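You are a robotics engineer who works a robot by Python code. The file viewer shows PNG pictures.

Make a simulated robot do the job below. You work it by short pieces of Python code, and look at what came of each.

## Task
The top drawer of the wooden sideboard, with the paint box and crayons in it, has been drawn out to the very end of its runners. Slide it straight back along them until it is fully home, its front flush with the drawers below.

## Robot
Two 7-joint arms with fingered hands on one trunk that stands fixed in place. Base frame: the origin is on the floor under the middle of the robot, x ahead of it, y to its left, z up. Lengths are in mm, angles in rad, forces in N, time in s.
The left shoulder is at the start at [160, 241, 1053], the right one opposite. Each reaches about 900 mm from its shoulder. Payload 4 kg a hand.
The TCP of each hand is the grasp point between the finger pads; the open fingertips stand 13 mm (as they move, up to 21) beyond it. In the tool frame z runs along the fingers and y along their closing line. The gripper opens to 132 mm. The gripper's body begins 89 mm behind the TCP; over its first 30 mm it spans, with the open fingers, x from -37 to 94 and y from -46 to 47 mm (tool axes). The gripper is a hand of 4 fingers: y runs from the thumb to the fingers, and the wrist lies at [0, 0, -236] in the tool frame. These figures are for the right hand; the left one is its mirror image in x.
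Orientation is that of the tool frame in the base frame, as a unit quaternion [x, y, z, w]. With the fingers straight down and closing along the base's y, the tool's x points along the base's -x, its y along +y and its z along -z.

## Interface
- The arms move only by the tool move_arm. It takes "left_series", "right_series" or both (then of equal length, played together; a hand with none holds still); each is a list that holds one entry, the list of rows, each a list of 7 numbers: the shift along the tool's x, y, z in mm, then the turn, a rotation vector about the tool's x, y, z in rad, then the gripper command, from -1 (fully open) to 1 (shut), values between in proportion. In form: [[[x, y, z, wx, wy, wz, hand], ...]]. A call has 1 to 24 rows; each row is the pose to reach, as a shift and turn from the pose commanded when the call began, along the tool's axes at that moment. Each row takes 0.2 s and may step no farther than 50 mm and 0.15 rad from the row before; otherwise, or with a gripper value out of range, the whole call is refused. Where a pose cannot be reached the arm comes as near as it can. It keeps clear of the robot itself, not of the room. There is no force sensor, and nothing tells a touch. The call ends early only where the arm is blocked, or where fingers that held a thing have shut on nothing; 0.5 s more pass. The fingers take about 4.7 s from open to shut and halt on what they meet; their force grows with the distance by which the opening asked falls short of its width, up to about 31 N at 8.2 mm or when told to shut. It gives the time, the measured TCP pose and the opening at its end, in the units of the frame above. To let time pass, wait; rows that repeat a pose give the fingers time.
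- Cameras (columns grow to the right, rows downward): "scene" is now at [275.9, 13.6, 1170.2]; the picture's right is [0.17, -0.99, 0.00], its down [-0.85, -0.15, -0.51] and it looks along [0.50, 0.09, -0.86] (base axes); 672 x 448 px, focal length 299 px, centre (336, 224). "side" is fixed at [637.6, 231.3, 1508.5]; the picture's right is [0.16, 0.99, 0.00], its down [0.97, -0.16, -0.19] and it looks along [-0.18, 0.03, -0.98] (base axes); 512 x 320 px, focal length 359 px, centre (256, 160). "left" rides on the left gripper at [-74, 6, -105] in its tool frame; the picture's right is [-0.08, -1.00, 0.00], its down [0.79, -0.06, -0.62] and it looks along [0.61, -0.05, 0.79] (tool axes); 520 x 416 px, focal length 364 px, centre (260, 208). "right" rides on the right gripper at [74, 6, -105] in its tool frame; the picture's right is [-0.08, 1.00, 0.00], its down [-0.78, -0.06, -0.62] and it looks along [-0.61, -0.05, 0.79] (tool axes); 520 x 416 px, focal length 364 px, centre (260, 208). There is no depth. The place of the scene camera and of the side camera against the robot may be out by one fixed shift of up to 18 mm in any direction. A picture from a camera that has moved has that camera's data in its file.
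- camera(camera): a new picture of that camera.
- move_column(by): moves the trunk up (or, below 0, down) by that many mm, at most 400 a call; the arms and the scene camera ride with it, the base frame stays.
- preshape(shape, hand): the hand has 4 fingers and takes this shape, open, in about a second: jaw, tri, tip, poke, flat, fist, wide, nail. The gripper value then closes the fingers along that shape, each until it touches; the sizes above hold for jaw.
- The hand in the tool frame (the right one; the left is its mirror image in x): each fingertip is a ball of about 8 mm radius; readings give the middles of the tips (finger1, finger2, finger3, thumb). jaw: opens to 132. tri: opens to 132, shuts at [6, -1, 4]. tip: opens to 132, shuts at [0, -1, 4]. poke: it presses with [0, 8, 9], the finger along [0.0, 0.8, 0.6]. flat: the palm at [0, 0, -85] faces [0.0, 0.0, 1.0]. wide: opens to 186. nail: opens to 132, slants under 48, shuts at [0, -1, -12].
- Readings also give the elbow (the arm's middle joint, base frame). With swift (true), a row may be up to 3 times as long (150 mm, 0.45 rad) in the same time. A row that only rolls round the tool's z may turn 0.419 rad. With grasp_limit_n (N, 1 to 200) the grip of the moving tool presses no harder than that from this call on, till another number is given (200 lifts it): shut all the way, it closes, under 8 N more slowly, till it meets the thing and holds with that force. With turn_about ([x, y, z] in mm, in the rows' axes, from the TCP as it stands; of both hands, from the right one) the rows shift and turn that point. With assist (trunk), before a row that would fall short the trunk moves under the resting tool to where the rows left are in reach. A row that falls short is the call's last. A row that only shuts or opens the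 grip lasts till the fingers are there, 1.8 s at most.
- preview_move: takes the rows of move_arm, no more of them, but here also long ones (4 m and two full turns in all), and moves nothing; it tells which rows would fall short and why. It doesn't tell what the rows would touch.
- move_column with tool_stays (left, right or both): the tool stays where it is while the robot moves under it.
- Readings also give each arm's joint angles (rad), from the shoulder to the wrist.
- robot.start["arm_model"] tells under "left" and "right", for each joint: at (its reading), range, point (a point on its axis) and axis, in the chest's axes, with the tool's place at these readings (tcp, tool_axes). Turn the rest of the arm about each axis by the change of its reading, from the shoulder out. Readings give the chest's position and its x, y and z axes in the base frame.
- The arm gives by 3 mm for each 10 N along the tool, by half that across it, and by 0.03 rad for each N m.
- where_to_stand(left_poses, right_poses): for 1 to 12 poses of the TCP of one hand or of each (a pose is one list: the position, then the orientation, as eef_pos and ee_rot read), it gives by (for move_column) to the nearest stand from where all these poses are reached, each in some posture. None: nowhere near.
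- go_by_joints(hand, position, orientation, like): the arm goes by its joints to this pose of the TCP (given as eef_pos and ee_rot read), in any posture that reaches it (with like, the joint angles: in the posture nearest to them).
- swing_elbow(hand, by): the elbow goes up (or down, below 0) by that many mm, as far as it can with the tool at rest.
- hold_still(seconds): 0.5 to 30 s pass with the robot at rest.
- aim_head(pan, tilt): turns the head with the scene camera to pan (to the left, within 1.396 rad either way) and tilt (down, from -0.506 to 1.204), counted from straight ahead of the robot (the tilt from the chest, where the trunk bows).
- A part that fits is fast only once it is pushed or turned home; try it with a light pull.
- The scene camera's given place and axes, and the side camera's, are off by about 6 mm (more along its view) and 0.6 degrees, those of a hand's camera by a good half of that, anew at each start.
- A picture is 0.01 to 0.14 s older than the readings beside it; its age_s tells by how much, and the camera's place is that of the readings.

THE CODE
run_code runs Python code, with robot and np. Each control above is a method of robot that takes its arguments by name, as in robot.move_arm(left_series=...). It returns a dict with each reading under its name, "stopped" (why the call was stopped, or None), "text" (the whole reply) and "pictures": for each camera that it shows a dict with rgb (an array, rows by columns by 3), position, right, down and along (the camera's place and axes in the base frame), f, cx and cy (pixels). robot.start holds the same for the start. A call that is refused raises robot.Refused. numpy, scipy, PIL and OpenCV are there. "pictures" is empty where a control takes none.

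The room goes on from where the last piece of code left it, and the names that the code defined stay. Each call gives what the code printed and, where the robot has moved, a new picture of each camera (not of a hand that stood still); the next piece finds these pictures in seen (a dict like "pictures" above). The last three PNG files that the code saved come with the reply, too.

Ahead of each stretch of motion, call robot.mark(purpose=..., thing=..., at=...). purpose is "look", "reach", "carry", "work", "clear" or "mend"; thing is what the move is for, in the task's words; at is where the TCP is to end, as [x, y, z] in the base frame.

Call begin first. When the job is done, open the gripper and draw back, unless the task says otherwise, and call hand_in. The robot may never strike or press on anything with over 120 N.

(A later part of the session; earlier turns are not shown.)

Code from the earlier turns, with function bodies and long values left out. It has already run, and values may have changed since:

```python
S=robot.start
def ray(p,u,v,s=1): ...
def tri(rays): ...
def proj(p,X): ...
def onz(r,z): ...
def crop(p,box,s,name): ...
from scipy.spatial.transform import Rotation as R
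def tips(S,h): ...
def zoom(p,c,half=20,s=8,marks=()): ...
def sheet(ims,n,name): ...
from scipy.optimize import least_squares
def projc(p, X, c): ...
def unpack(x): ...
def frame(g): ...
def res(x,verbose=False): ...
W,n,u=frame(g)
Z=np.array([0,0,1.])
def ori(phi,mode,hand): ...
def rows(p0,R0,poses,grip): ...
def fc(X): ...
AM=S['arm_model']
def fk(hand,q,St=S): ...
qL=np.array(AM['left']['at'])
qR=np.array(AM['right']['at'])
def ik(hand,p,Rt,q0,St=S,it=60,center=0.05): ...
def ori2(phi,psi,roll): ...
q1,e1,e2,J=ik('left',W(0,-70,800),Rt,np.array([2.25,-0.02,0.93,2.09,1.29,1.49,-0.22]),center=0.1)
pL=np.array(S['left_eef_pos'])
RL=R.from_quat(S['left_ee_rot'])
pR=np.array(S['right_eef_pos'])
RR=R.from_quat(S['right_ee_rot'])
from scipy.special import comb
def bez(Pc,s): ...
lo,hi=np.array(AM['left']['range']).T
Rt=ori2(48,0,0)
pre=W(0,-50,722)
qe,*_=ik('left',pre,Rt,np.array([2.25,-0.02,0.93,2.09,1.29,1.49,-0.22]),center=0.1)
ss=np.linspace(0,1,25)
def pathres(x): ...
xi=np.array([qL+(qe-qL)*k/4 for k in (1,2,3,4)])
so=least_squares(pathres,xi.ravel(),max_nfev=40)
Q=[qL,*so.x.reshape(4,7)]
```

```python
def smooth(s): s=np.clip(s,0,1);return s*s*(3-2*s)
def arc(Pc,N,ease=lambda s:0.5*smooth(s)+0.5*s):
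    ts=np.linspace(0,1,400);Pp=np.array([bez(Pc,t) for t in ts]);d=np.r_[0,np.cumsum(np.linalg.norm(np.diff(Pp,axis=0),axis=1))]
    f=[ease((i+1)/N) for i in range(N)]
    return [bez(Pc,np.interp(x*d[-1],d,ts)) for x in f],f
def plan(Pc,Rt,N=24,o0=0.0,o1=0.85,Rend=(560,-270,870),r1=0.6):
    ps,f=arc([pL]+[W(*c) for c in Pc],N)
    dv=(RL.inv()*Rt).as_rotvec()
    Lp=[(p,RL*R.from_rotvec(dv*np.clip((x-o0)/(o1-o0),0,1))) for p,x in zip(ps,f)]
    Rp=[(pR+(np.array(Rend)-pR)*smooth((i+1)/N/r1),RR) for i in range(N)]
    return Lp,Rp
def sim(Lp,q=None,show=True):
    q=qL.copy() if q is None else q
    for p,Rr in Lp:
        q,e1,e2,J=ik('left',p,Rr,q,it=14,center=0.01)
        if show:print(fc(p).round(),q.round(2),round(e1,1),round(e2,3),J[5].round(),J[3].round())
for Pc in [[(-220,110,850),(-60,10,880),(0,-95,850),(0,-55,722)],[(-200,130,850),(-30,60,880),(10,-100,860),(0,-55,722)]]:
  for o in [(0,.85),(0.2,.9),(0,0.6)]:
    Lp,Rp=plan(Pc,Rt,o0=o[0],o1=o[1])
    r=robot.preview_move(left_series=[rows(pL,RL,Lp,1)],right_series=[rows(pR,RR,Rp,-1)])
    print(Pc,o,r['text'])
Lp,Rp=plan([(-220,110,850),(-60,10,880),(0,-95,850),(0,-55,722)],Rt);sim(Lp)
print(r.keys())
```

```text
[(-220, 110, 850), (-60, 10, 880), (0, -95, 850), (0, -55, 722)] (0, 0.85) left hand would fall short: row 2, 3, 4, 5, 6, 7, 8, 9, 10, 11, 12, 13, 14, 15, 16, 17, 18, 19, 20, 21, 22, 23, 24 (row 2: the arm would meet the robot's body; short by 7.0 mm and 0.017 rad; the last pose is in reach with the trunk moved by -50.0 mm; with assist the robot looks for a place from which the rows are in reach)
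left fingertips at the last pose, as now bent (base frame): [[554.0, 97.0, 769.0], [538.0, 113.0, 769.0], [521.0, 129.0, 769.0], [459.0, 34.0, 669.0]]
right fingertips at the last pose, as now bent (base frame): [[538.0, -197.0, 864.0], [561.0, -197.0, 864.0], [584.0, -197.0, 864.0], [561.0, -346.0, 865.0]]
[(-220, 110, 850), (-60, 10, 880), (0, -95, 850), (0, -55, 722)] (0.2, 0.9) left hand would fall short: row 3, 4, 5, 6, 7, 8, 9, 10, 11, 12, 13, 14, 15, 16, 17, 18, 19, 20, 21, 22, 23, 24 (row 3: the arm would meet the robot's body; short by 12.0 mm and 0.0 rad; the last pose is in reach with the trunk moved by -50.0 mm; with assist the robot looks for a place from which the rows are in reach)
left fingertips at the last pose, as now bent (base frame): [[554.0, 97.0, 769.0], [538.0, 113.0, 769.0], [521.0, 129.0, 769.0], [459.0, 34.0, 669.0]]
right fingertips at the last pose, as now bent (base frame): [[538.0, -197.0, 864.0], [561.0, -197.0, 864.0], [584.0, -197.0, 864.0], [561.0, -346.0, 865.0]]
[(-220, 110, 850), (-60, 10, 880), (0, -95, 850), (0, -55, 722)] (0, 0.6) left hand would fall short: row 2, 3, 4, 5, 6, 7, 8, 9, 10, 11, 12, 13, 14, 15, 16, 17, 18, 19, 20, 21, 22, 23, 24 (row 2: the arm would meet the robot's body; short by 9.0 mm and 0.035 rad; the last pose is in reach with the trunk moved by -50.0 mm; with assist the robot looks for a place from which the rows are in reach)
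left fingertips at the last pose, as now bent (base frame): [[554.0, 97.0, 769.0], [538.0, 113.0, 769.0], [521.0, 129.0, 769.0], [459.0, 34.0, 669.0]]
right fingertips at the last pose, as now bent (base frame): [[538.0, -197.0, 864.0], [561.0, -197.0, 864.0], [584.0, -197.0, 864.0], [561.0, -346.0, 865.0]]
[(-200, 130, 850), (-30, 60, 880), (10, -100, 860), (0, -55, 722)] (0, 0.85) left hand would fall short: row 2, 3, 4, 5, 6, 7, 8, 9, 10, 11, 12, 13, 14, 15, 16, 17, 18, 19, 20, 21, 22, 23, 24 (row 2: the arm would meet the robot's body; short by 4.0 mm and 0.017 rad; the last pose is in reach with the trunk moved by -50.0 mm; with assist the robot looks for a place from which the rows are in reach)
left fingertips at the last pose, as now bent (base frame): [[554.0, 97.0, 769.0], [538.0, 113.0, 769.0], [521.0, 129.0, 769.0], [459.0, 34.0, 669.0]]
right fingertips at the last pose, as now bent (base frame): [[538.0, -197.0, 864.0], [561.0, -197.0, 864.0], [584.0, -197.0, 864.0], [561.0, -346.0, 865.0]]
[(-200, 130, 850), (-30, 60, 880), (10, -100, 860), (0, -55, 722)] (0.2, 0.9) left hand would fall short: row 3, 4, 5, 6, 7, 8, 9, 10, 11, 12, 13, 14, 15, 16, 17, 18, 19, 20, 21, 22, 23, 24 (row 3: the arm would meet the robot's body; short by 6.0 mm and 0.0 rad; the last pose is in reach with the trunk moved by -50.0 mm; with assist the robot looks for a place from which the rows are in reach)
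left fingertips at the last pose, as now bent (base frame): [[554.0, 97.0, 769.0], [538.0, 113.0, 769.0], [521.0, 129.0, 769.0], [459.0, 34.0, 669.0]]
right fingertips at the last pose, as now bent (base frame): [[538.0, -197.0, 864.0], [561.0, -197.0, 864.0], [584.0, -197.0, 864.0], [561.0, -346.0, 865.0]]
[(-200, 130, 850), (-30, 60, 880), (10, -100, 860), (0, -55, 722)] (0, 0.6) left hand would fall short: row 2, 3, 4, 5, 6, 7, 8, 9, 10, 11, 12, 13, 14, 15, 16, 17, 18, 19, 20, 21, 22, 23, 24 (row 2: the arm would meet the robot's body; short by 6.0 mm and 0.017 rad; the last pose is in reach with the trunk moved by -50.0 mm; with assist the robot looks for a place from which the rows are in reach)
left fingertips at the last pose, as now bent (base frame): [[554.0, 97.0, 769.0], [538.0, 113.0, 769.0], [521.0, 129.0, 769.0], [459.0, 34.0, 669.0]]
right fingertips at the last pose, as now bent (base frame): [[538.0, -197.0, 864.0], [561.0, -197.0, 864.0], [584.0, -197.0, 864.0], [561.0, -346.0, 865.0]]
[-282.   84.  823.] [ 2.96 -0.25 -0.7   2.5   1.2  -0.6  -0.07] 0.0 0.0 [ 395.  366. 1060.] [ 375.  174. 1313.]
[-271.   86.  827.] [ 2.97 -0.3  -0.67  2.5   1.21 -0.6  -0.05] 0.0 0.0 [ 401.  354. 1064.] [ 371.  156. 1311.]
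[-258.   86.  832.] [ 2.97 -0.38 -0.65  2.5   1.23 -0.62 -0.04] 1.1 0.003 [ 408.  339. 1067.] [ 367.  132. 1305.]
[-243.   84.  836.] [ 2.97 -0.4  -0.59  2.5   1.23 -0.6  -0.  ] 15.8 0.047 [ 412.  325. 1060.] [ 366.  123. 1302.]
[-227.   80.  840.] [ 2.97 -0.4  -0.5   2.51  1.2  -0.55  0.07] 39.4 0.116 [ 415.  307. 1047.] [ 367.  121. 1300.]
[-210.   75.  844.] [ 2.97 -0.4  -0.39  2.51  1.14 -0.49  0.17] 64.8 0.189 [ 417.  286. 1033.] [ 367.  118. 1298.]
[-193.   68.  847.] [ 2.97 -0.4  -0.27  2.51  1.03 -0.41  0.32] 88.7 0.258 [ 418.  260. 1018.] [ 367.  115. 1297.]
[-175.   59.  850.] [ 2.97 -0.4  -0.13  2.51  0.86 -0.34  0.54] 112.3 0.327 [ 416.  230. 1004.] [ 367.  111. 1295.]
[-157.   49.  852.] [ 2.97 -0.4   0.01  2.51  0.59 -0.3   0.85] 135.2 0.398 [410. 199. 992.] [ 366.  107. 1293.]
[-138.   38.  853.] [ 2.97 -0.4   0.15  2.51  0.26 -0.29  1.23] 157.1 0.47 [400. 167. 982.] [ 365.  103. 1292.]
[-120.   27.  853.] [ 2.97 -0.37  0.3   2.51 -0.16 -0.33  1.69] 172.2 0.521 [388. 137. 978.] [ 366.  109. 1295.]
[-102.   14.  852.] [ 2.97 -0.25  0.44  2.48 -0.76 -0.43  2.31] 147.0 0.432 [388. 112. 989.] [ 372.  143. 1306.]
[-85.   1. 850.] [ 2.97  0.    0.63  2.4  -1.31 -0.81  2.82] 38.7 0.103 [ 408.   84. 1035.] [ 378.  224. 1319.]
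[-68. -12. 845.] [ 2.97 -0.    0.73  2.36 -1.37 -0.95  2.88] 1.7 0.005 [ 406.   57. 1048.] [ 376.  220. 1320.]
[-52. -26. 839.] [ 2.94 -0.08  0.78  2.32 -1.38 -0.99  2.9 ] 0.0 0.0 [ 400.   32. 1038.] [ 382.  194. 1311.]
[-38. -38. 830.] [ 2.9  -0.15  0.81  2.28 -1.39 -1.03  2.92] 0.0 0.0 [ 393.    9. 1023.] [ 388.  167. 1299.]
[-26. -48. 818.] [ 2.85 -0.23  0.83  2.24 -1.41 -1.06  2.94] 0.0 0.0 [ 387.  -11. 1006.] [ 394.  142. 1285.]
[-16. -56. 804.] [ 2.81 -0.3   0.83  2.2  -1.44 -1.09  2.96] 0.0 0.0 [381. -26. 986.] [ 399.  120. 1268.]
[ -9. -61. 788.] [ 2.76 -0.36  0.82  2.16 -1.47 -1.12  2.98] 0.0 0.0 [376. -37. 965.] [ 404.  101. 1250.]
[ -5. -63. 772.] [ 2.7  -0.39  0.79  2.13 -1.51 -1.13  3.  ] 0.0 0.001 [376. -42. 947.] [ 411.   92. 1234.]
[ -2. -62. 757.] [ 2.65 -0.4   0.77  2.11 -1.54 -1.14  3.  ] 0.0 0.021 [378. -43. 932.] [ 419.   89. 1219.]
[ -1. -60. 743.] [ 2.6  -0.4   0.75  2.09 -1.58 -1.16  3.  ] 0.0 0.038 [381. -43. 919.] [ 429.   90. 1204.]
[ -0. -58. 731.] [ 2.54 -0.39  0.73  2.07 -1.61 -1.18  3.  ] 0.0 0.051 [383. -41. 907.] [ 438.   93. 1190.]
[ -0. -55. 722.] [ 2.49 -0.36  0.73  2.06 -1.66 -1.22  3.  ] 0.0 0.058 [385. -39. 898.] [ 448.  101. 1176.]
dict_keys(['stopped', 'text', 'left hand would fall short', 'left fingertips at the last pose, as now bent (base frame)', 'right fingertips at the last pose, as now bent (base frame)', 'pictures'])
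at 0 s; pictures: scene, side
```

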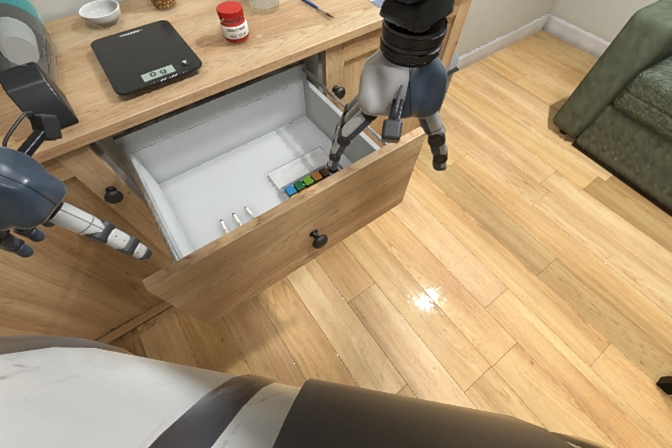

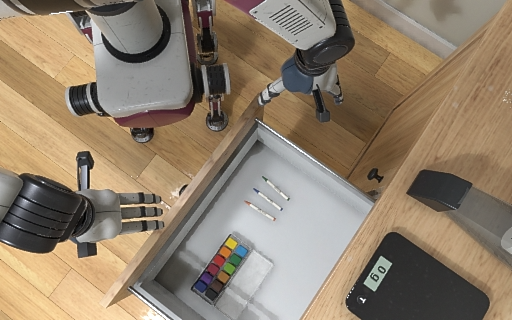

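```python
def make(Rt,pre,xi,wT=1.0,nf=60,marg=0.04):
    def pathres(x):
        Q=[qL,*x.reshape(-1,7)];r=[];qs=np.array([bez(Q,s) for s in ss]);T=[];Rs=[]
        for s,q in zip(ss,qs):
            t,M,J,A=fk('left',q);T.append(t);Rs.append(M)
            op=75-65*min(1,s)
            for pt in ([23,op,8],[-23,op,8],[0,-op,8]):
                a,b,z=fc(t+M@np.array(pt))
                d=np.hypot(max(-b,0),max(z-776,0)) if (b<0 or z>776) else -min(b,776-z)
                need=np.interp(s,[0,.15,.8,1],[36,42,42,38])
                r.append(max(0,need-d)*0.15)
            r.extend(np.maximum(0,q-(hi-marg*min(1,s*4)))*30);r.append(max(0,np.interp(s,[0,.3],[-.216,-.12])-q[1])*10)
        T=np.array(T)
        r.extend(np.diff(qs,axis=0).ravel()*2);r.extend(np.diff(T,axis=0).ravel()/80*wT)
        r.extend((np.diff(np.array(Rs),axis=0)).ravel()*3)
        r.extend((T[-1]-pre)/1);r.extend(R.from_matrix(Rs[-1]@Rt.as_matrix().T).as_rotvec()*100)
        return np.array(r)
    so=least_squares(pathres,xi.ravel(),max_nfev=nf)
    return so.x
def topath(x,pre,Rt,N=24,show=False):
    Q=[qL,*x.reshape(-1,7)];Lp=[]
    t0,M0,*_=fk('left',qL);t1,M1,*_=fk('left',Q[-1])
    for i in range(N):
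        s=(i+1)/N;s=0.5*s+0.5*smooth(s)
        q=bez(Q,s);t,M,J,A=fk('left',q)
        t=t+(pL-t0)*(1-s)+(pre-t1)*s
        Rr=R.from_matrix(M)*R.from_rotvec((R.from_matrix(M1).inv()*Rt).as_rotvec()*s)
        Lp.append((t,Rr))
        if show:print(i+1,fc(t).round(),q.round(2),(RL.inv()*Rr).as_rotvec().round(2),'wrist',J[5].round(),'el',J[3].round())
    return Lp
x1=make(Rt,pre,so.x,wT=2.0,nf=30)
Lp=topath(x1,pre,Rt,show=True)
print('len',np.linalg.norm(np.diff([pL]+[p for p,_ in Lp],axis=0),axis=1).sum())
for xx in (x1,so.x):
    Lp=topath(xx,pre,Rt)
    r=robot.preview_move(left_series=[rows(pL,RL,Lp,1)],right_series=[rows(pR,RR,Rp,-1)]);print(r['text'])
```

```text
1 [-271.   95.  823.] [ 2.96 -0.22 -0.71  2.46  1.18 -0.64 -0.06] [ 0.03 -0.03  0.02] wrist [ 403.  377. 1061.] el [ 377.  187. 1314.]
2 [-249.  110.  826.] [ 2.95 -0.21 -0.69  2.39  1.16 -0.68 -0.03] [ 0.06 -0.06  0.05] wrist [ 423.  380. 1064.] el [ 378.  187. 1313.]
3 [-227.  127.  829.] [ 2.95 -0.21 -0.66  2.33  1.15 -0.7  -0.  ] [ 0.08 -0.09  0.08] wrist [ 444.  380. 1066.] el [ 380.  189. 1312.]
4 [-203.  145.  831.] [ 2.94 -0.19 -0.63  2.26  1.14 -0.7   0.02] [ 0.09 -0.12  0.12] wrist [ 466.  379. 1067.] el [ 382.  193. 1311.]
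5 [-177.  163.  832.] [ 2.94 -0.17 -0.58  2.19  1.14 -0.68  0.03] [ 0.08 -0.16  0.16] wrist [ 488.  375. 1067.] el [ 384.  198. 1310.]
6 [-150.  182.  832.] [ 2.93 -0.15 -0.52  2.13  1.15 -0.63  0.03] [ 0.07 -0.21  0.2 ] wrist [ 510.  367. 1064.] el [ 387.  205. 1309.]
7 [-120.  197.  831.] [ 2.93 -0.12 -0.45  2.08  1.17 -0.55  0.03] [ 0.05 -0.27  0.24] wrist [ 529.  355. 1060.] el [ 389.  212. 1308.]
8 [-89. 209. 830.] [ 2.93 -0.09 -0.37  2.04  1.19 -0.45  0.02] [ 0.02 -0.33  0.26] wrist [ 545.  337. 1055.] el [ 390.  220. 1308.]
9 [-57. 214. 829.] [ 2.93 -0.06 -0.27  2.01  1.22 -0.32  0.01] [-0.01 -0.39  0.28] wrist [ 557.  313. 1050.] el [ 391.  227. 1307.]
10 [-27. 210. 829.] [ 2.93 -0.04 -0.15  2.    1.26 -0.18 -0.01] [-0.05 -0.44  0.29] wrist [ 564.  283. 1045.] el [ 391.  234. 1307.]
11 [  1. 196. 830.] [ 2.93 -0.01 -0.02  2.01  1.3  -0.02 -0.03] [-0.08 -0.48  0.29] wrist [ 565.  247. 1041.] el [ 391.  238. 1308.]
12 [ 23. 172. 831.] [ 2.93  0.01  0.11  2.02  1.35  0.15 -0.05] [-0.12 -0.49  0.29] wrist [ 559.  207. 1039.] el [ 391.  241. 1308.]
13 [ 38. 140. 833.] [ 2.93  0.02  0.25  2.05  1.39  0.32 -0.06] [-0.16 -0.5   0.31] wrist [ 546.  166. 1039.] el [ 392.  241. 1307.]
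14 [ 46. 104. 834.] [ 2.92  0.03  0.39  2.09  1.43  0.48 -0.07] [-0.21 -0.49  0.33] wrist [ 526.  126. 1040.] el [ 393.  239. 1306.]
15 [ 47.  66. 835.] [ 2.9   0.02  0.52  2.12  1.46  0.64 -0.07] [-0.26 -0.47  0.37] wrist [ 502.   89. 1040.] el [ 396.  235. 1303.]
16 [ 42.  32. 835.] [ 2.87  0.02  0.64  2.16  1.48  0.79 -0.08] [-0.31 -0.45  0.42] wrist [ 475.   59. 1038.] el [ 402.  229. 1297.]
17 [ 34.   3. 833.] [ 2.83  0.    0.74  2.19  1.49  0.93 -0.08] [-0.37 -0.43  0.48] wrist [ 450.   34. 1034.] el [ 410.  222. 1288.]
18 [ 26. -20. 828.] [ 2.78 -0.02  0.83  2.21  1.49  1.05 -0.08] [-0.42 -0.41  0.54] wrist [ 428.   15. 1026.] el [ 421.  214. 1275.]
19 [ 20. -36. 820.] [ 2.71 -0.04  0.89  2.21  1.48  1.17 -0.09] [-0.47 -0.4   0.6 ] wrist [ 411.    1. 1015.] el [ 434.  205. 1257.]
20 [ 15. -46. 807.] [ 2.63 -0.06  0.92  2.2   1.46  1.27 -0.09] [-0.52 -0.38  0.64] wrist [400. -11. 999.] el [ 448.  197. 1235.]
21 [ 12. -52. 790.] [ 2.54 -0.08  0.93  2.18  1.43  1.35 -0.1 ] [-0.56 -0.36  0.68] wrist [393. -20. 978.] el [ 462.  189. 1208.]
22 [  9. -54. 769.] [ 2.45 -0.1   0.93  2.15  1.39  1.43 -0.11] [-0.61 -0.34  0.71] wrist [390. -28. 954.] el [ 474.  182. 1178.]
23 [  5. -53. 746.] [ 2.35 -0.12  0.91  2.1   1.35  1.49 -0.13] [-0.65 -0.31  0.73] wrist [389. -33. 926.] el [ 483.  176. 1147.]
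24 [ -0. -50. 722.] [ 2.26 -0.14  0.88  2.06  1.32  1.54 -0.14] [-0.7  -0.29  0.75] wrist [389. -36. 898.] el [ 489.  171. 1118.]
len 689.2919657107165
left hand would fall short: row 13, 14, 15, 16, 17, 18, 19, 20, 21, 22, 23, 24 (row 13: the arm would meet the robot's body; short by 35.0 mm and 0.035 rad; the last pose is in reach with the trunk moved by -50.0 mm; with assist the robot looks for a place from which the rows are in reach)
left fingertips at the last pose, as now bent (base frame): [[557.0, 100.0, 769.0], [541.0, 117.0, 769.0], [525.0, 133.0, 769.0], [462.0, 37.0, 670.0]]
right fingertips at the last pose, as now bent (base frame): [[538.0, -197.0, 864.0], [561.0, -197.0, 864.0], [584.0, -197.0, 864.0], [561.0, -346.0, 865.0]]
left hand would fall short: row 12, 13, 14, 15, 16, 17, 18, 19, 20, 21, 22, 23, 24 (row 12: the arm would meet the robot's body; short by 35.0 mm and 0.035 rad; the last pose is in reach with the trunk moved by -50.0 mm; with assist the robot looks for a place from which the rows are in reach)
left fingertips at the last pose, as now bent (base frame): [[557.0, 100.0, 769.0], [541.0, 117.0, 769.0], [525.0, 133.0, 769.0], [462.0, 37.0, 670.0]]
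right fingertips at the last pose, as now bent (base frame): [[538.0, -197.0, 864.0], [561.0, -197.0, 864.0], [584.0, -197.0, 864.0], [561.0, -346.0, 865.0]]
at 0 s; pictures: scene, side
```

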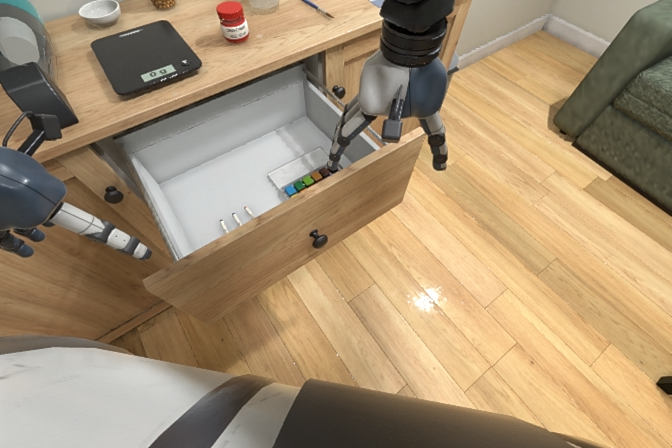

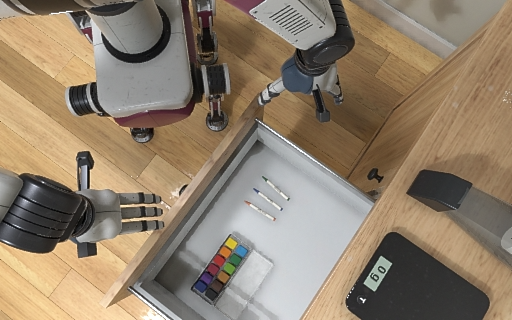

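```python
Rend=np.array([555,-235,845.])
N=9
Rp=[(pR+(Rend-pR)*smooth((i+1)/N),RR) for i in range(N)]
rr=rows(pR,RR,Rp,-1)
pv=robot.preview_move(right_series=[rr]);print(pv['text'])
if 'would fall short: row' not in pv['text']:
    robot.mark(purpose='clear',thing='top drawer',at=Rend.tolist())
    r=robot.move_arm(right_series=[rr]);print(r['text']);cur=r
    pL=np.array(cur['left_eef_pos']);RL=R.from_quat(cur['left_ee_rot'])
    for xx in (x1,so.x):
        Lp=topath(xx,pre,Rt)
        print(robot.preview_move(left_series=[rows(pL,RL,Lp,1)])['text'])
```

```text
every row is in reach
right fingertips at the last pose, as now bent (base frame): [[533.0, -162.0, 839.0], [556.0, -162.0, 839.0], [579.0, -162.0, 839.0], [556.0, -311.0, 840.0]]
time: 2.5
left_eef_pos: [387.8, 374.7, 820.0]
left_ee_rot: [0.0, 1.0, -0.001, -0.002]
left_gripper_width: 131.8
left_shape: jaw
left_fingertips: [[-22.8, 74.1, 4.9], [-0.8, 74.2, 4.8], [23.6, 73.7, 5.5], [0.9, -75.9, 3.7]]
left_joint angles: [2.957, -0.215, -0.717, 2.508, 1.194, -0.588, -0.094]
left_elbow: [379.3, 187.9, 1313.1]
right_eef_pos: [555.6, -235.0, 844.1]
right_ee_rot: [0.0, 1.0, 0.0, 0.0]
right_gripper_width: 131.7
right_shape: jaw
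right_fingertips: [[23.5, 74.0, 4.9], [-0.4, 74.2, 4.6], [-23.2, 74.4, 5.1], [0.2, -74.9, 3.5]]
right_joint angles: [2.957, 0.459, 0.368, 2.042, -0.876, -0.791, -0.813]
right_elbow: [366.9, -380.6, 1289.2]
right joints allow a turn about the tool's z of: [3.84, -2.443]
trunk travel left (down, up): [-73.0, 278.0]
chest position: [140.3, -0.0, 1061.2]
chest axes: [[0.9037, 0.0, -0.4281], [0.0, 1.0, 0.0], [0.4281, 0.0, 0.9037]]
head pan, tilt: [0.171, 1.035]
left hand would fall short: row 13, 14, 15, 16, 17, 18, 19, 20, 21, 22, 23, 24 (row 13: the arm would meet the robot's body; short by 35.0 mm and 0.035 rad; the last pose is in reach with the trunk moved by -50.0 mm; with assist the robot looks for a place from which the rows are in reach)
left fingertips at the last pose, as now bent (base frame): [[558.0, 100.0, 769.0], [541.0, 117.0, 769.0], [525.0, 133.0, 769.0], [462.0, 37.0, 669.0]]
left hand would fall short: row 12, 13, 14, 15, 16, 17, 18, 19, 20, 21, 22, 23, 24 (row 12: the arm would meet the robot's body; short by 35.0 mm and 0.035 rad; the last pose is in reach with the trunk moved by -50.0 mm; with assist the robot looks for a place from which the rows are in reach)
left fingertips at the last pose, as now bent (base frame): [[558.0, 100.0, 769.0], [541.0, 117.0, 769.0], [525.0, 133.0, 769.0], [462.0, 37.0, 669.0]]
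at 2 s; pictures: scene, right, side
```

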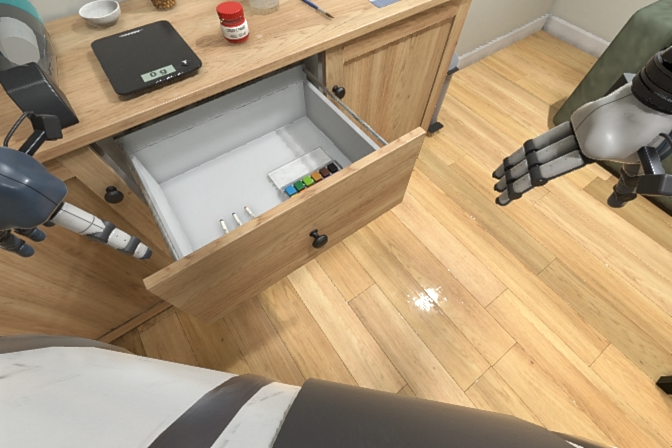

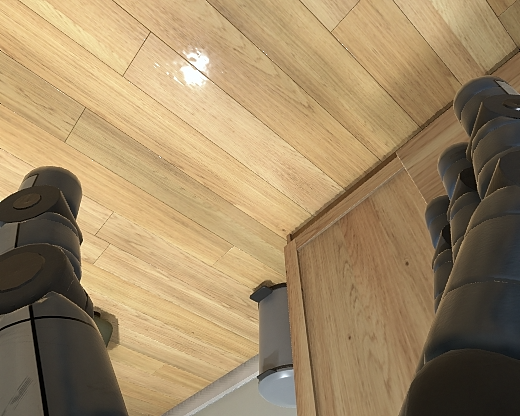

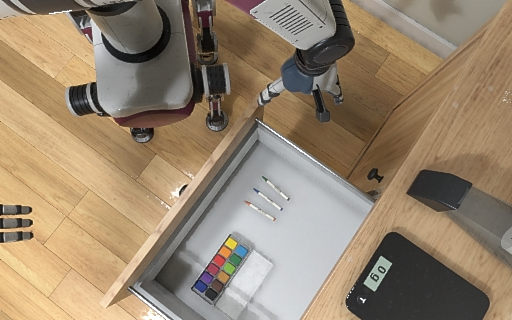

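```python
import time
for cen in [0,0.01,0.03]:
    q=qR.copy()
    for p,Rr in Rp: q,e1,e2,J=ik('right',p,Rr,q,it=14,center=cen)
    print(cen,q.round(3))
print(cur['right_joint angles'])
qL=np.array(cur['left_joint angles'])
def sim(Lp,q=None,show=True,cen=0):
    q=qL.copy() if q is None else q
    for i,(p,Rr) in enumerate(Lp):
        q,e1,e2,J=ik('left',p,Rr,q,St=cur,it=10,center=cen)
        if show:print(i+1,fc(p).round(),q.round(2),round(e1,1),round(e2,3),J[5].round(),J[3].round())
    return q
sim(topath(x1,pre,Rt))
t=time.time();robot.preview_move(left_series=[rows(pL,RL,Lp,1)]);print(time.time()-t)
```

```text
0 [ 2.967  0.417  0.333  2.041 -0.818 -0.757 -0.856]
0.01 [ 2.96   0.451  0.364  2.041 -0.865 -0.787 -0.819]
0.03 [ 2.915  0.542  0.455  2.041 -0.982 -0.872 -0.731]
[2.957, 0.459, 0.368, 2.042, -0.876, -0.791, -0.813]
1 [-271.   95.  823.] [ 2.95 -0.22 -0.7   2.45  1.17 -0.64 -0.06] 0.0 0.0 [ 405.  378. 1059.] [ 378.  187. 1313.]
2 [-249.  110.  826.] [ 2.95 -0.21 -0.69  2.39  1.16 -0.68 -0.03] 0.0 0.0 [ 425.  380. 1062.] [ 380.  187. 1311.]
3 [-226.  127.  829.] [ 2.94 -0.21 -0.67  2.32  1.15 -0.71 -0.  ] 0.0 0.0 [ 446.  380. 1064.] [ 382.  188. 1309.]
4 [-202.  145.  832.] [ 2.92 -0.21 -0.64  2.25  1.16 -0.72  0.01] 0.0 0.0 [ 468.  379. 1065.] [ 386.  188. 1306.]
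5 [-177.  163.  833.] [ 2.91 -0.21 -0.61  2.19  1.18 -0.72  0.01] 0.0 0.0 [ 490.  375. 1065.] [ 390.  188. 1302.]
6 [-150.  181.  832.] [ 2.89 -0.21 -0.57  2.13  1.21 -0.7  -0.  ] 0.0 0.0 [ 511.  367. 1063.] [ 394.  187. 1298.]
7 [-120.  197.  831.] [ 2.88 -0.21 -0.53  2.08  1.27 -0.65 -0.03] 0.0 0.0 [ 530.  355. 1059.] [ 398.  185. 1294.]
8 [-89. 209. 830.] [ 2.87 -0.22 -0.47  2.04  1.35 -0.59 -0.06] 0.0 0.0 [ 546.  337. 1054.] [ 401.  180. 1290.]
9 [-57. 213. 830.] [ 2.86 -0.24 -0.41  2.01  1.44 -0.52 -0.1 ] 0.0 0.0 [ 558.  313. 1049.] [ 401.  171. 1287.]
10 [-27. 209. 830.] [ 2.87 -0.28 -0.34  2.    1.55 -0.44 -0.15] 0.0 0.0 [ 565.  283. 1044.] [ 399.  157. 1284.]
11 [  1. 195. 830.] [ 2.88 -0.34 -0.28  2.    1.66 -0.38 -0.18] 0.0 0.0 [ 566.  247. 1040.] [ 392.  134. 1282.]
12 [ 23. 172. 832.] [ 2.91 -0.4  -0.19  2.02  1.74 -0.29 -0.18] 0.1 0.001 [ 560.  207. 1039.] [ 379.  112. 1283.]
13 [ 38. 140. 833.] [ 2.97 -0.4  -0.05  2.05  1.79 -0.15 -0.21] 1.9 0.01 [ 547.  168. 1038.] [ 366.  108. 1293.]
14 [ 46. 103. 834.] [ 2.97 -0.4   0.09  2.09  1.81 -0.02 -0.18] 32.0 0.074 [ 526.  132. 1019.] [ 365.  105. 1292.]
15 [ 46.  66. 835.] [ 2.97 -0.4   0.26  2.13  1.74  0.15 -0.11] 58.5 0.117 [ 496.   90. 1002.] [ 364.  101. 1291.]
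16 [ 42.  32. 835.] [ 2.97 -0.28  0.45  2.16  1.65  0.42 -0.08] 43.0 0.09 [ 471.   59. 1011.] [ 370.  134. 1303.]
17 [ 34.   3. 833.] [ 2.97 -0.21  0.59  2.19  1.62  0.64 -0.08] 16.2 0.035 [ 449.   34. 1024.] [ 371.  152. 1309.]
18 [ 26. -20. 828.] [ 2.97 -0.23  0.68  2.21  1.63  0.74 -0.08] 4.0 0.009 [ 428.   15. 1024.] [ 369.  145. 1308.]
19 [ 19. -36. 820.] [ 2.97 -0.29  0.72  2.21  1.64  0.78 -0.09] 0.1 0.0 [ 411.    1. 1014.] [ 364.  125. 1303.]
20 [ 15. -46. 807.] [ 2.95 -0.35  0.73  2.2   1.66  0.81 -0.09] 0.0 0.0 [400. -11. 999.] [ 365.  106. 1293.]
21 [ 12. -52. 790.] [ 2.9  -0.4   0.73  2.18  1.65  0.85 -0.09] 0.2 0.001 [394. -20. 978.] [ 371.   88. 1277.]
22 [  9. -54. 769.] [ 2.79 -0.4   0.73  2.15  1.61  0.95 -0.08] 1.4 0.008 [392. -27. 955.] [ 395.   88. 1252.]
23 [  5. -53. 746.] [ 2.66 -0.4   0.71  2.11  1.56  1.05 -0.08] 1.4 0.008 [391. -32. 927.] [ 418.   89. 1220.]
24 [ -0. -50. 722.] [ 2.54 -0.4   0.69  2.06  1.52  1.14 -0.08] 1.3 0.006 [390. -35. 898.] [ 437.   89. 1188.]
0.7832581996917725
at 2 s; pictures: scene, side
```

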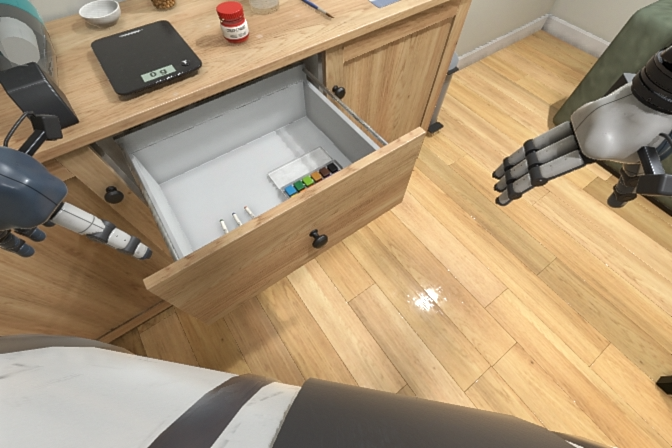

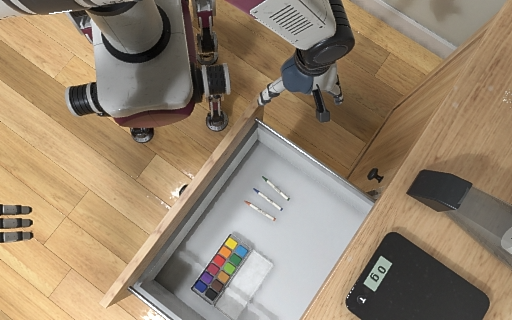

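```python
mL=AM['left'];AX=np.array(mL['axis']);AX/=np.linalg.norm(AX,axis=1)[:,None];PT=np.array(mL['point']);AT=np.array(mL['at'])
KK=[np.array([[0,-a[2],a[1]],[a[2],0,-a[0]],[-a[1],a[0],0]]) for a in AX]
def fkb(qs,St,dz=0):
    m=len(qs);Rc=np.tile(np.array(St['chest axes']).T,(m,1,1));tc=np.tile(np.array(St['chest position'])+[0,0,dz],(m,1));J=[];A=[]
    for i in range(7):
        J.append(Rc@PT[i]+tc);A.append(Rc@AX[i]);th=(qs[:,i]-AT[i])[:,None,None]
        Ri=np.eye(3)+np.sin(th)*KK[i]+(1-np.cos(th))*(KK[i]@KK[i])
        tc=np.einsum('mij,mj->mi',Rc,PT[i]-Ri@PT[i])+tc;Rc=Rc@Ri
    return Rc@np.array(mL['tcp'])+tc,Rc@np.array(mL['tool_axes']).T,np.stack(J,1),np.stack(A,1)
def nullv(t,J,A):
    Jm=np.concatenate([np.cross(A,t[:,None]-J)/300,A],2).transpose(0,2,1)
    v=np.stack([(-1)**i*np.linalg.det(np.delete(Jm,i,2)) for i in range(7)],1)
    return v/np.linalg.norm(v,axis=1)[:,None]
deg=6;ss=np.linspace(0,1,31);B=np.array([[comb(deg,i)*s**i*(1-s)**(deg-i) for i in range(deg+1)] for s in ss])
O=W(0,0,0)
def make2(xi,dz=0,q2min=-0.27,wn=60,nf=150):
    def pr(x):
        qs=B@np.vstack([qL,x.reshape(-1,7)]);t,M,J,A=fkb(qs,cur,dz);r=[]
        nv=nullv(t,J,A);dq=np.diff(qs,axis=0)
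        r.append(((nv[1:]+nv[:-1])/2*dq).sum(1)*wn)
        op=75-65*ss;need=np.interp(ss,[0,.15,.8,1],[34,42,42,38])
        for px,sg in ((23,1),(-23,1),(0,-1)):
            X=t+M[:,:,0]*px+M[:,:,1]*(sg*op)[:,None]+M[:,:,2]*8
            b=(X-O)@n;z=X[:,2]
            d=np.where((b<0)|(z>776),np.hypot(np.maximum(-b,0),np.maximum(z-776,0)),-np.minimum(b,776-z))
            r.append(np.maximum(0,need-d)*0.15);r.append(np.maximum(0,b-270)*.1)
        r.append((np.maximum(0,qs-(hi-0.03*np.minimum(1,ss*4)[:,None]))*30).ravel());r.append((np.maximum(0,lo+0.1-qs)*10).ravel());r.append(np.maximum(0,q2min-qs[:,1])*30)
        r.append(dq.ravel()*2);r.append(np.diff(t,axis=0).ravel()/50);r.append(np.diff(M,axis=0).ravel()*3)
        r.append((fc(t[-1])-[0,-50,725])/[10,2,3])
        nt=n@M[-1]
        r.append([max(0,0.6-nt[2])*40,max(0,-nt[1])*10,nt[0]*1.0])
        return np.concatenate(r)
    return least_squares(pr,xi.ravel(),max_nfev=nf)
def show(x,dz=0):
    qs=B@np.vstack([qL,x.reshape(-1,7)]);t,M,J,A=fkb(qs,cur,dz)
    for i in range(0,31,3):print(fc(t[i]).round(),qs[i].round(2),(RL.inv()*R.from_matrix(M[i])).as_rotvec().round(2),J[i,5].round(),J[i,3].round())
    print('len',np.linalg.norm(np.diff(t,axis=0),axis=1).sum().round(),'n in tool',n@M[-1])
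qs0=np.array([bez([qL,*x1.reshape(-1,7)],s) for s in ss]);xi=np.linalg.lstsq(B,qs0,rcond=None)[0][1:]
sols={}
for dz in (0,100):
    t=time.time();s_=make2(xi,dz);sols[dz]=s_;print(dz,s_.cost,time.time()-t);show(s_.x,dz)
```

```text
0 6.142000419598728 1.17704176902771
[-291.   81.  820.] [ 2.96 -0.22 -0.72  2.51  1.19 -0.59 -0.09] [-0. -0.  0.] [ 387.  374. 1057.] [ 376.  188. 1314.]
[-242.  123.  830.] [ 2.93 -0.27 -0.66  2.34  1.09 -0.65 -0.1 ] [-0.01 -0.03  0.26] [ 446.  368. 1066.] [ 381.  168. 1306.]
[-196.  166.  835.] [ 2.93 -0.27 -0.58  2.22  1.08 -0.6  -0.21] [-0.08 -0.1   0.49] [ 488.  355. 1070.] [ 382.  167. 1304.]
[-131.  203.  840.] [ 2.94 -0.27 -0.46  2.12  1.16 -0.44 -0.35] [-0.21 -0.21  0.69] [ 526.  321. 1067.] [ 382.  162. 1303.]
[-62. 220. 844.] [ 2.94 -0.24 -0.29  2.04  1.27 -0.25 -0.51] [-0.31 -0.33  0.84] [ 554.  279. 1059.] [ 383.  168. 1303.]
[ -8. 213. 843.] [ 2.94 -0.14 -0.12  1.99  1.33 -0.09 -0.65] [-0.31 -0.42  0.93] [ 569.  249. 1051.] [ 387.  198. 1307.]
[ 24. 183. 839.] [ 2.94  0.02  0.06  2.    1.3   0.05 -0.7 ] [-0.24 -0.48  0.96] [ 567.  227. 1045.] [ 389.  247. 1309.]
[ 39. 121. 836.] [ 2.94  0.16  0.27  2.1   1.19  0.24 -0.59] [-0.16 -0.51  0.95] [ 536.  191. 1042.] [ 387.  289. 1306.]
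[ 37.  35. 835.] [ 2.91  0.18  0.53  2.29  1.04  0.57 -0.27] [-0.18 -0.54  0.9 ] [ 465.  127. 1037.] [ 392.  288. 1302.]
[ 18. -39. 819.] [2.8  0.01 0.74 2.46 0.94 1.   0.2 ] [-0.29 -0.64  0.8 ] [ 373.   70. 1004.] [ 417.  223. 1280.]
[  0. -50. 725.] [ 2.49 -0.27  0.67  2.31  0.98  1.26  0.49] [-0.44 -0.62  0.63] [347.  30. 899.] [ 459.  130. 1179.]
len 707.0 n in tool [0.015 0.803 0.596]
100 3.0948189110565867 1.353682279586792
[-291.   81.  920.] [ 2.96 -0.22 -0.72  2.51  1.19 -0.59 -0.09] [-0. -0.  0.] [ 387.  374. 1157.] [ 376.  188. 1414.]
[-290.   83.  895.] [ 2.89 -0.18 -0.63  2.46  1.16 -0.49 -0.27] [-0.03  0.07  0.28] [ 405.  367. 1131.] [ 394.  197. 1400.]
[-275.   77.  872.] [ 2.9  -0.1  -0.47  2.48  1.27 -0.28 -0.51] [-0.07  0.07  0.5 ] [ 408.  341. 1107.] [ 396.  221. 1401.]
[-247.   65.  855.] [ 2.91  0.01 -0.29  2.48  1.35 -0.08 -0.66] [-0.07  0.06  0.65] [ 414.  313. 1091.] [ 395.  253. 1403.]
[-208.   45.  843.] [ 2.89  0.11 -0.1   2.47  1.36  0.08 -0.65] [-0.05  0.03  0.72] [ 423.  278. 1079.] [ 399.  283. 1396.]
[-166.   16.  834.] [ 2.84  0.19  0.12  2.46  1.28  0.25 -0.51] [-0.03 -0.01  0.76] [ 425.  234. 1071.] [ 409.  301. 1381.]
[-128.  -15.  829.] [ 2.76  0.21  0.33  2.47  1.15  0.45 -0.27] [-0.06 -0.07  0.78] [ 414.  185. 1065.] [ 427.  302. 1360.]
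[-95. -43. 822.] [ 2.64  0.16  0.51  2.48  1.    0.69 -0.01] [-0.12 -0.18  0.79] [ 390.  139. 1053.] [ 450.  282. 1331.]
[-63. -61. 803.] [2.49 0.06 0.61 2.45 0.87 0.93 0.21] [-0.18 -0.32  0.76] [ 368.  102. 1025.] [ 475.  243. 1289.]
[-32. -62. 765.] [ 2.32 -0.1   0.6   2.32  0.8   1.14  0.36] [-0.29 -0.44  0.72] [357.  66. 971.] [ 490.  191. 1232.]
[ -1. -50. 725.] [ 2.16 -0.27  0.56  2.08  0.9   1.31  0.4 ] [-0.48 -0.54  0.64] [358.  19. 905.] [ 485.  133. 1173.]
len 424.0 n in tool [-0.011  0.802  0.597]
at 2 s; pictures: none, as the robot has not moved
```

```python
xx=sols[100].x
for dz in (80,60,40):
    s_=make2(xx,dz);xx=s_.x;sols[dz]=s_;print(dz,s_.cost);show(s_.x,dz)
def topath2(x,St,N=24,dz=0):
    s=(np.arange(N+1))/N;s=0.5*s+0.5*smooth(s)
    Bm=np.array([[comb(deg,i)*t**i*(1-t)**(deg-i) for i in range(deg+1)] for t in s])
    qs=Bm@np.vstack([qL,x.reshape(-1,7)]);t,M,J,A=fkb(qs,St,dz)
    t=t+(pL-t[0])*(1-s)[:,None]
    return [(t[i],R.from_matrix(M[i])) for i in range(1,N+1)]
Lp=topath2(sols[0].x,cur,N=21)
Lp+= [(W(0,b,725),Lp[-1][1]) for b in (80,200,330)]
print(robot.preview_move(left_series=[rows(pL,RL,Lp,1)])['text'])
Re=topath2(sols[100].x,cur,dz=100)[-1][1]
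for b in (330,380,420,460):
  for z in (725,825,925):
    print(b,z,robot.where_to_stand(left_poses=[[*map(float,W(0,b,z)),*map(float,Re.as_quat())]])['text'])
```

```text
80 3.1205131782184066
[-291.   81.  900.] [ 2.96 -0.22 -0.72  2.51  1.19 -0.59 -0.09] [-0. -0.  0.] [ 387.  374. 1137.] [ 376.  188. 1394.]
[-287.   84.  877.] [ 2.9  -0.18 -0.63  2.46  1.16 -0.5  -0.27] [-0.03  0.06  0.28] [ 406.  366. 1113.] [ 392.  196. 1382.]
[-270.   79.  855.] [ 2.91 -0.1  -0.46  2.48  1.27 -0.29 -0.52] [-0.06  0.05  0.51] [ 410.  341. 1090.] [ 393.  220. 1384.]
[-240.   66.  841.] [ 2.93  0.   -0.28  2.48  1.36 -0.1  -0.67] [-0.07  0.03  0.66] [ 415.  311. 1076.] [ 390.  251. 1388.]
[-199.   46.  833.] [ 2.93  0.1  -0.09  2.47  1.37  0.06 -0.68] [-0.05 -0.    0.74] [ 423.  275. 1069.] [ 390.  279. 1385.]
[-153.   16.  830.] [ 2.9   0.17  0.12  2.47  1.31  0.22 -0.54] [-0.03 -0.05  0.78] [ 426.  231. 1066.] [ 396.  297. 1376.]
[-113.  -17.  828.] [ 2.83  0.2   0.34  2.48  1.19  0.41 -0.31] [-0.04 -0.12  0.8 ] [ 417.  181. 1063.] [ 412.  299. 1359.]
[-79. -45. 822.] [ 2.71  0.16  0.53  2.48  1.04  0.64 -0.05] [-0.09 -0.22  0.8 ] [ 396.  136. 1053.] [ 436.  282. 1332.]
[-49. -62. 803.] [2.56 0.07 0.63 2.46 0.89 0.88 0.19] [-0.16 -0.34  0.78] [ 373.   99. 1024.] [ 464.  246. 1291.]
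[-25. -62. 764.] [ 2.39 -0.09  0.62  2.35  0.81  1.11  0.36] [-0.27 -0.46  0.72] [359.  68. 970.] [ 484.  194. 1234.]
[ -0. -50. 725.] [ 2.21 -0.27  0.58  2.13  0.9   1.31  0.44] [-0.47 -0.56  0.63] [355.  22. 904.] [ 483.  133. 1173.]
len 421.0 n in tool [-0.012  0.802  0.597]
60 4.052107451421552
[-291.   81.  880.] [ 2.96 -0.22 -0.72  2.51  1.19 -0.59 -0.09] [-0. -0.  0.] [ 387.  374. 1117.] [ 376.  188. 1374.]
[-270.   70.  853.] [ 2.9  -0.23 -0.56  2.47  1.14 -0.49 -0.28] [-0.02  0.09  0.39] [ 414.  344. 1088.] [ 391.  178. 1358.]
[-223.   48.  830.] [ 2.93 -0.21 -0.29  2.49  1.28 -0.27 -0.52] [-0.06  0.06  0.7 ] [ 421.  287. 1065.] [ 387.  178. 1363.]
[-171.   32.  821.] [ 2.95 -0.14 -0.05  2.47  1.37 -0.08 -0.65] [-0.08  0.    0.89] [ 430.  238. 1057.] [ 384.  194. 1369.]
[-121.   18.  821.] [ 2.94 -0.05  0.13  2.42  1.37  0.09 -0.64] [-0.09 -0.08  0.97] [ 439.  200. 1056.] [ 387.  219. 1369.]
[-82.  -1. 823.] [ 2.91  0.03  0.29  2.41  1.28  0.25 -0.5 ] [-0.09 -0.15  0.98] [ 439.  168. 1056.] [ 396.  244. 1362.]
[-59. -24. 824.] [ 2.85  0.09  0.45  2.43  1.13  0.45 -0.28] [-0.11 -0.23  0.96] [ 421.  138. 1053.] [ 409.  257. 1348.]
[-44. -48. 820.] [ 2.75  0.08  0.59  2.47  0.98  0.69 -0.03] [-0.15 -0.33  0.92] [ 391.  112. 1042.] [ 429.  252. 1325.]
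[-29. -64. 803.] [2.61 0.01 0.66 2.48 0.84 0.93 0.2 ] [-0.2  -0.44  0.86] [ 365.   89. 1014.] [ 455.  226. 1287.]
[-13. -63. 762.] [ 2.44 -0.12  0.64  2.37  0.79  1.13  0.37] [-0.28 -0.52  0.77] [355.  64. 961.] [ 477.  183. 1229.]
[ -0. -50. 725.] [ 2.28 -0.27  0.6   2.18  0.92  1.31  0.45] [-0.46 -0.58  0.63] [353.  24. 902.] [ 480.  132. 1173.]
len 421.0 n in tool [-0.001  0.802  0.597]
40 4.454924335676319
[-291.   81.  860.] [ 2.96 -0.22 -0.72  2.51  1.19 -0.59 -0.09] [-0. -0.  0.] [ 387.  374. 1097.] [ 376.  188. 1354.]
[-261.  121.  854.] [ 2.92 -0.26 -0.62  2.4   1.19 -0.5  -0.2 ] [-0.11 -0.02  0.27] [ 430.  357. 1089.] [ 384.  171. 1343.]
[-220.  156.  847.] [ 2.92 -0.27 -0.46  2.34  1.3  -0.29 -0.39] [-0.26 -0.07  0.5 ] [ 461.  323. 1076.] [ 385.  164. 1340.]
[-166.  180.  845.] [ 2.93 -0.21 -0.31  2.26  1.39 -0.11 -0.55] [-0.34 -0.14  0.66] [ 491.  294. 1066.] [ 386.  177. 1343.]
[-110.  185.  843.] [ 2.94 -0.1  -0.16  2.18  1.38  0.02 -0.61] [-0.33 -0.23  0.75] [ 515.  270. 1062.] [ 388.  211. 1348.]
[-64. 162. 840.] [ 2.94  0.03  0.01  2.17  1.29  0.15 -0.56] [-0.26 -0.3   0.79] [ 520.  243. 1059.] [ 389.  252. 1348.]
[-33. 110. 837.] [ 2.92  0.14  0.22  2.24  1.14  0.33 -0.4 ] [-0.21 -0.36  0.81] [ 498.  202. 1054.] [ 391.  284. 1343.]
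[-15.  43. 837.] [ 2.87  0.18  0.44  2.36  0.98  0.58 -0.16] [-0.2  -0.43  0.83] [ 450.  152. 1049.] [ 402.  289. 1332.]
[ -8. -18. 832.] [2.77 0.11 0.62 2.47 0.86 0.86 0.13] [-0.22 -0.53  0.82] [ 393.  107. 1033.] [ 425.  260. 1310.]
[ -1. -57. 800.] [ 2.6  -0.06  0.71  2.46  0.82  1.13  0.38] [-0.26 -0.61  0.74] [353.  69. 990.] [ 456.  200. 1261.]
[ -0. -50. 725.] [ 2.34 -0.27  0.62  2.24  0.9   1.32  0.52] [-0.44 -0.62  0.61] [347.  30. 899.] [ 475.  132. 1172.]
len 595.0 n in tool [-0.009  0.802  0.597]
every row is in reach
left fingertips at the last pose, as now bent (base frame): [[817.0, 384.0, 774.0], [802.0, 399.0, 765.0], [788.0, 414.0, 756.0], [740.0, 290.0, 682.0]]
330 725 by: 0.0
330 825 by: 0.0
330 925 by: 0.0
380 725 by: 0.0
380 825 by: 0.0
380 925 by: 0.0
420 725 by: 0.0
420 825 by: 0.0
420 925 by: 0.0
460 725 by: 0.0
460 825 by: 0.0
460 925 by: 0.0
at 2 s; pictures: scene, side
```

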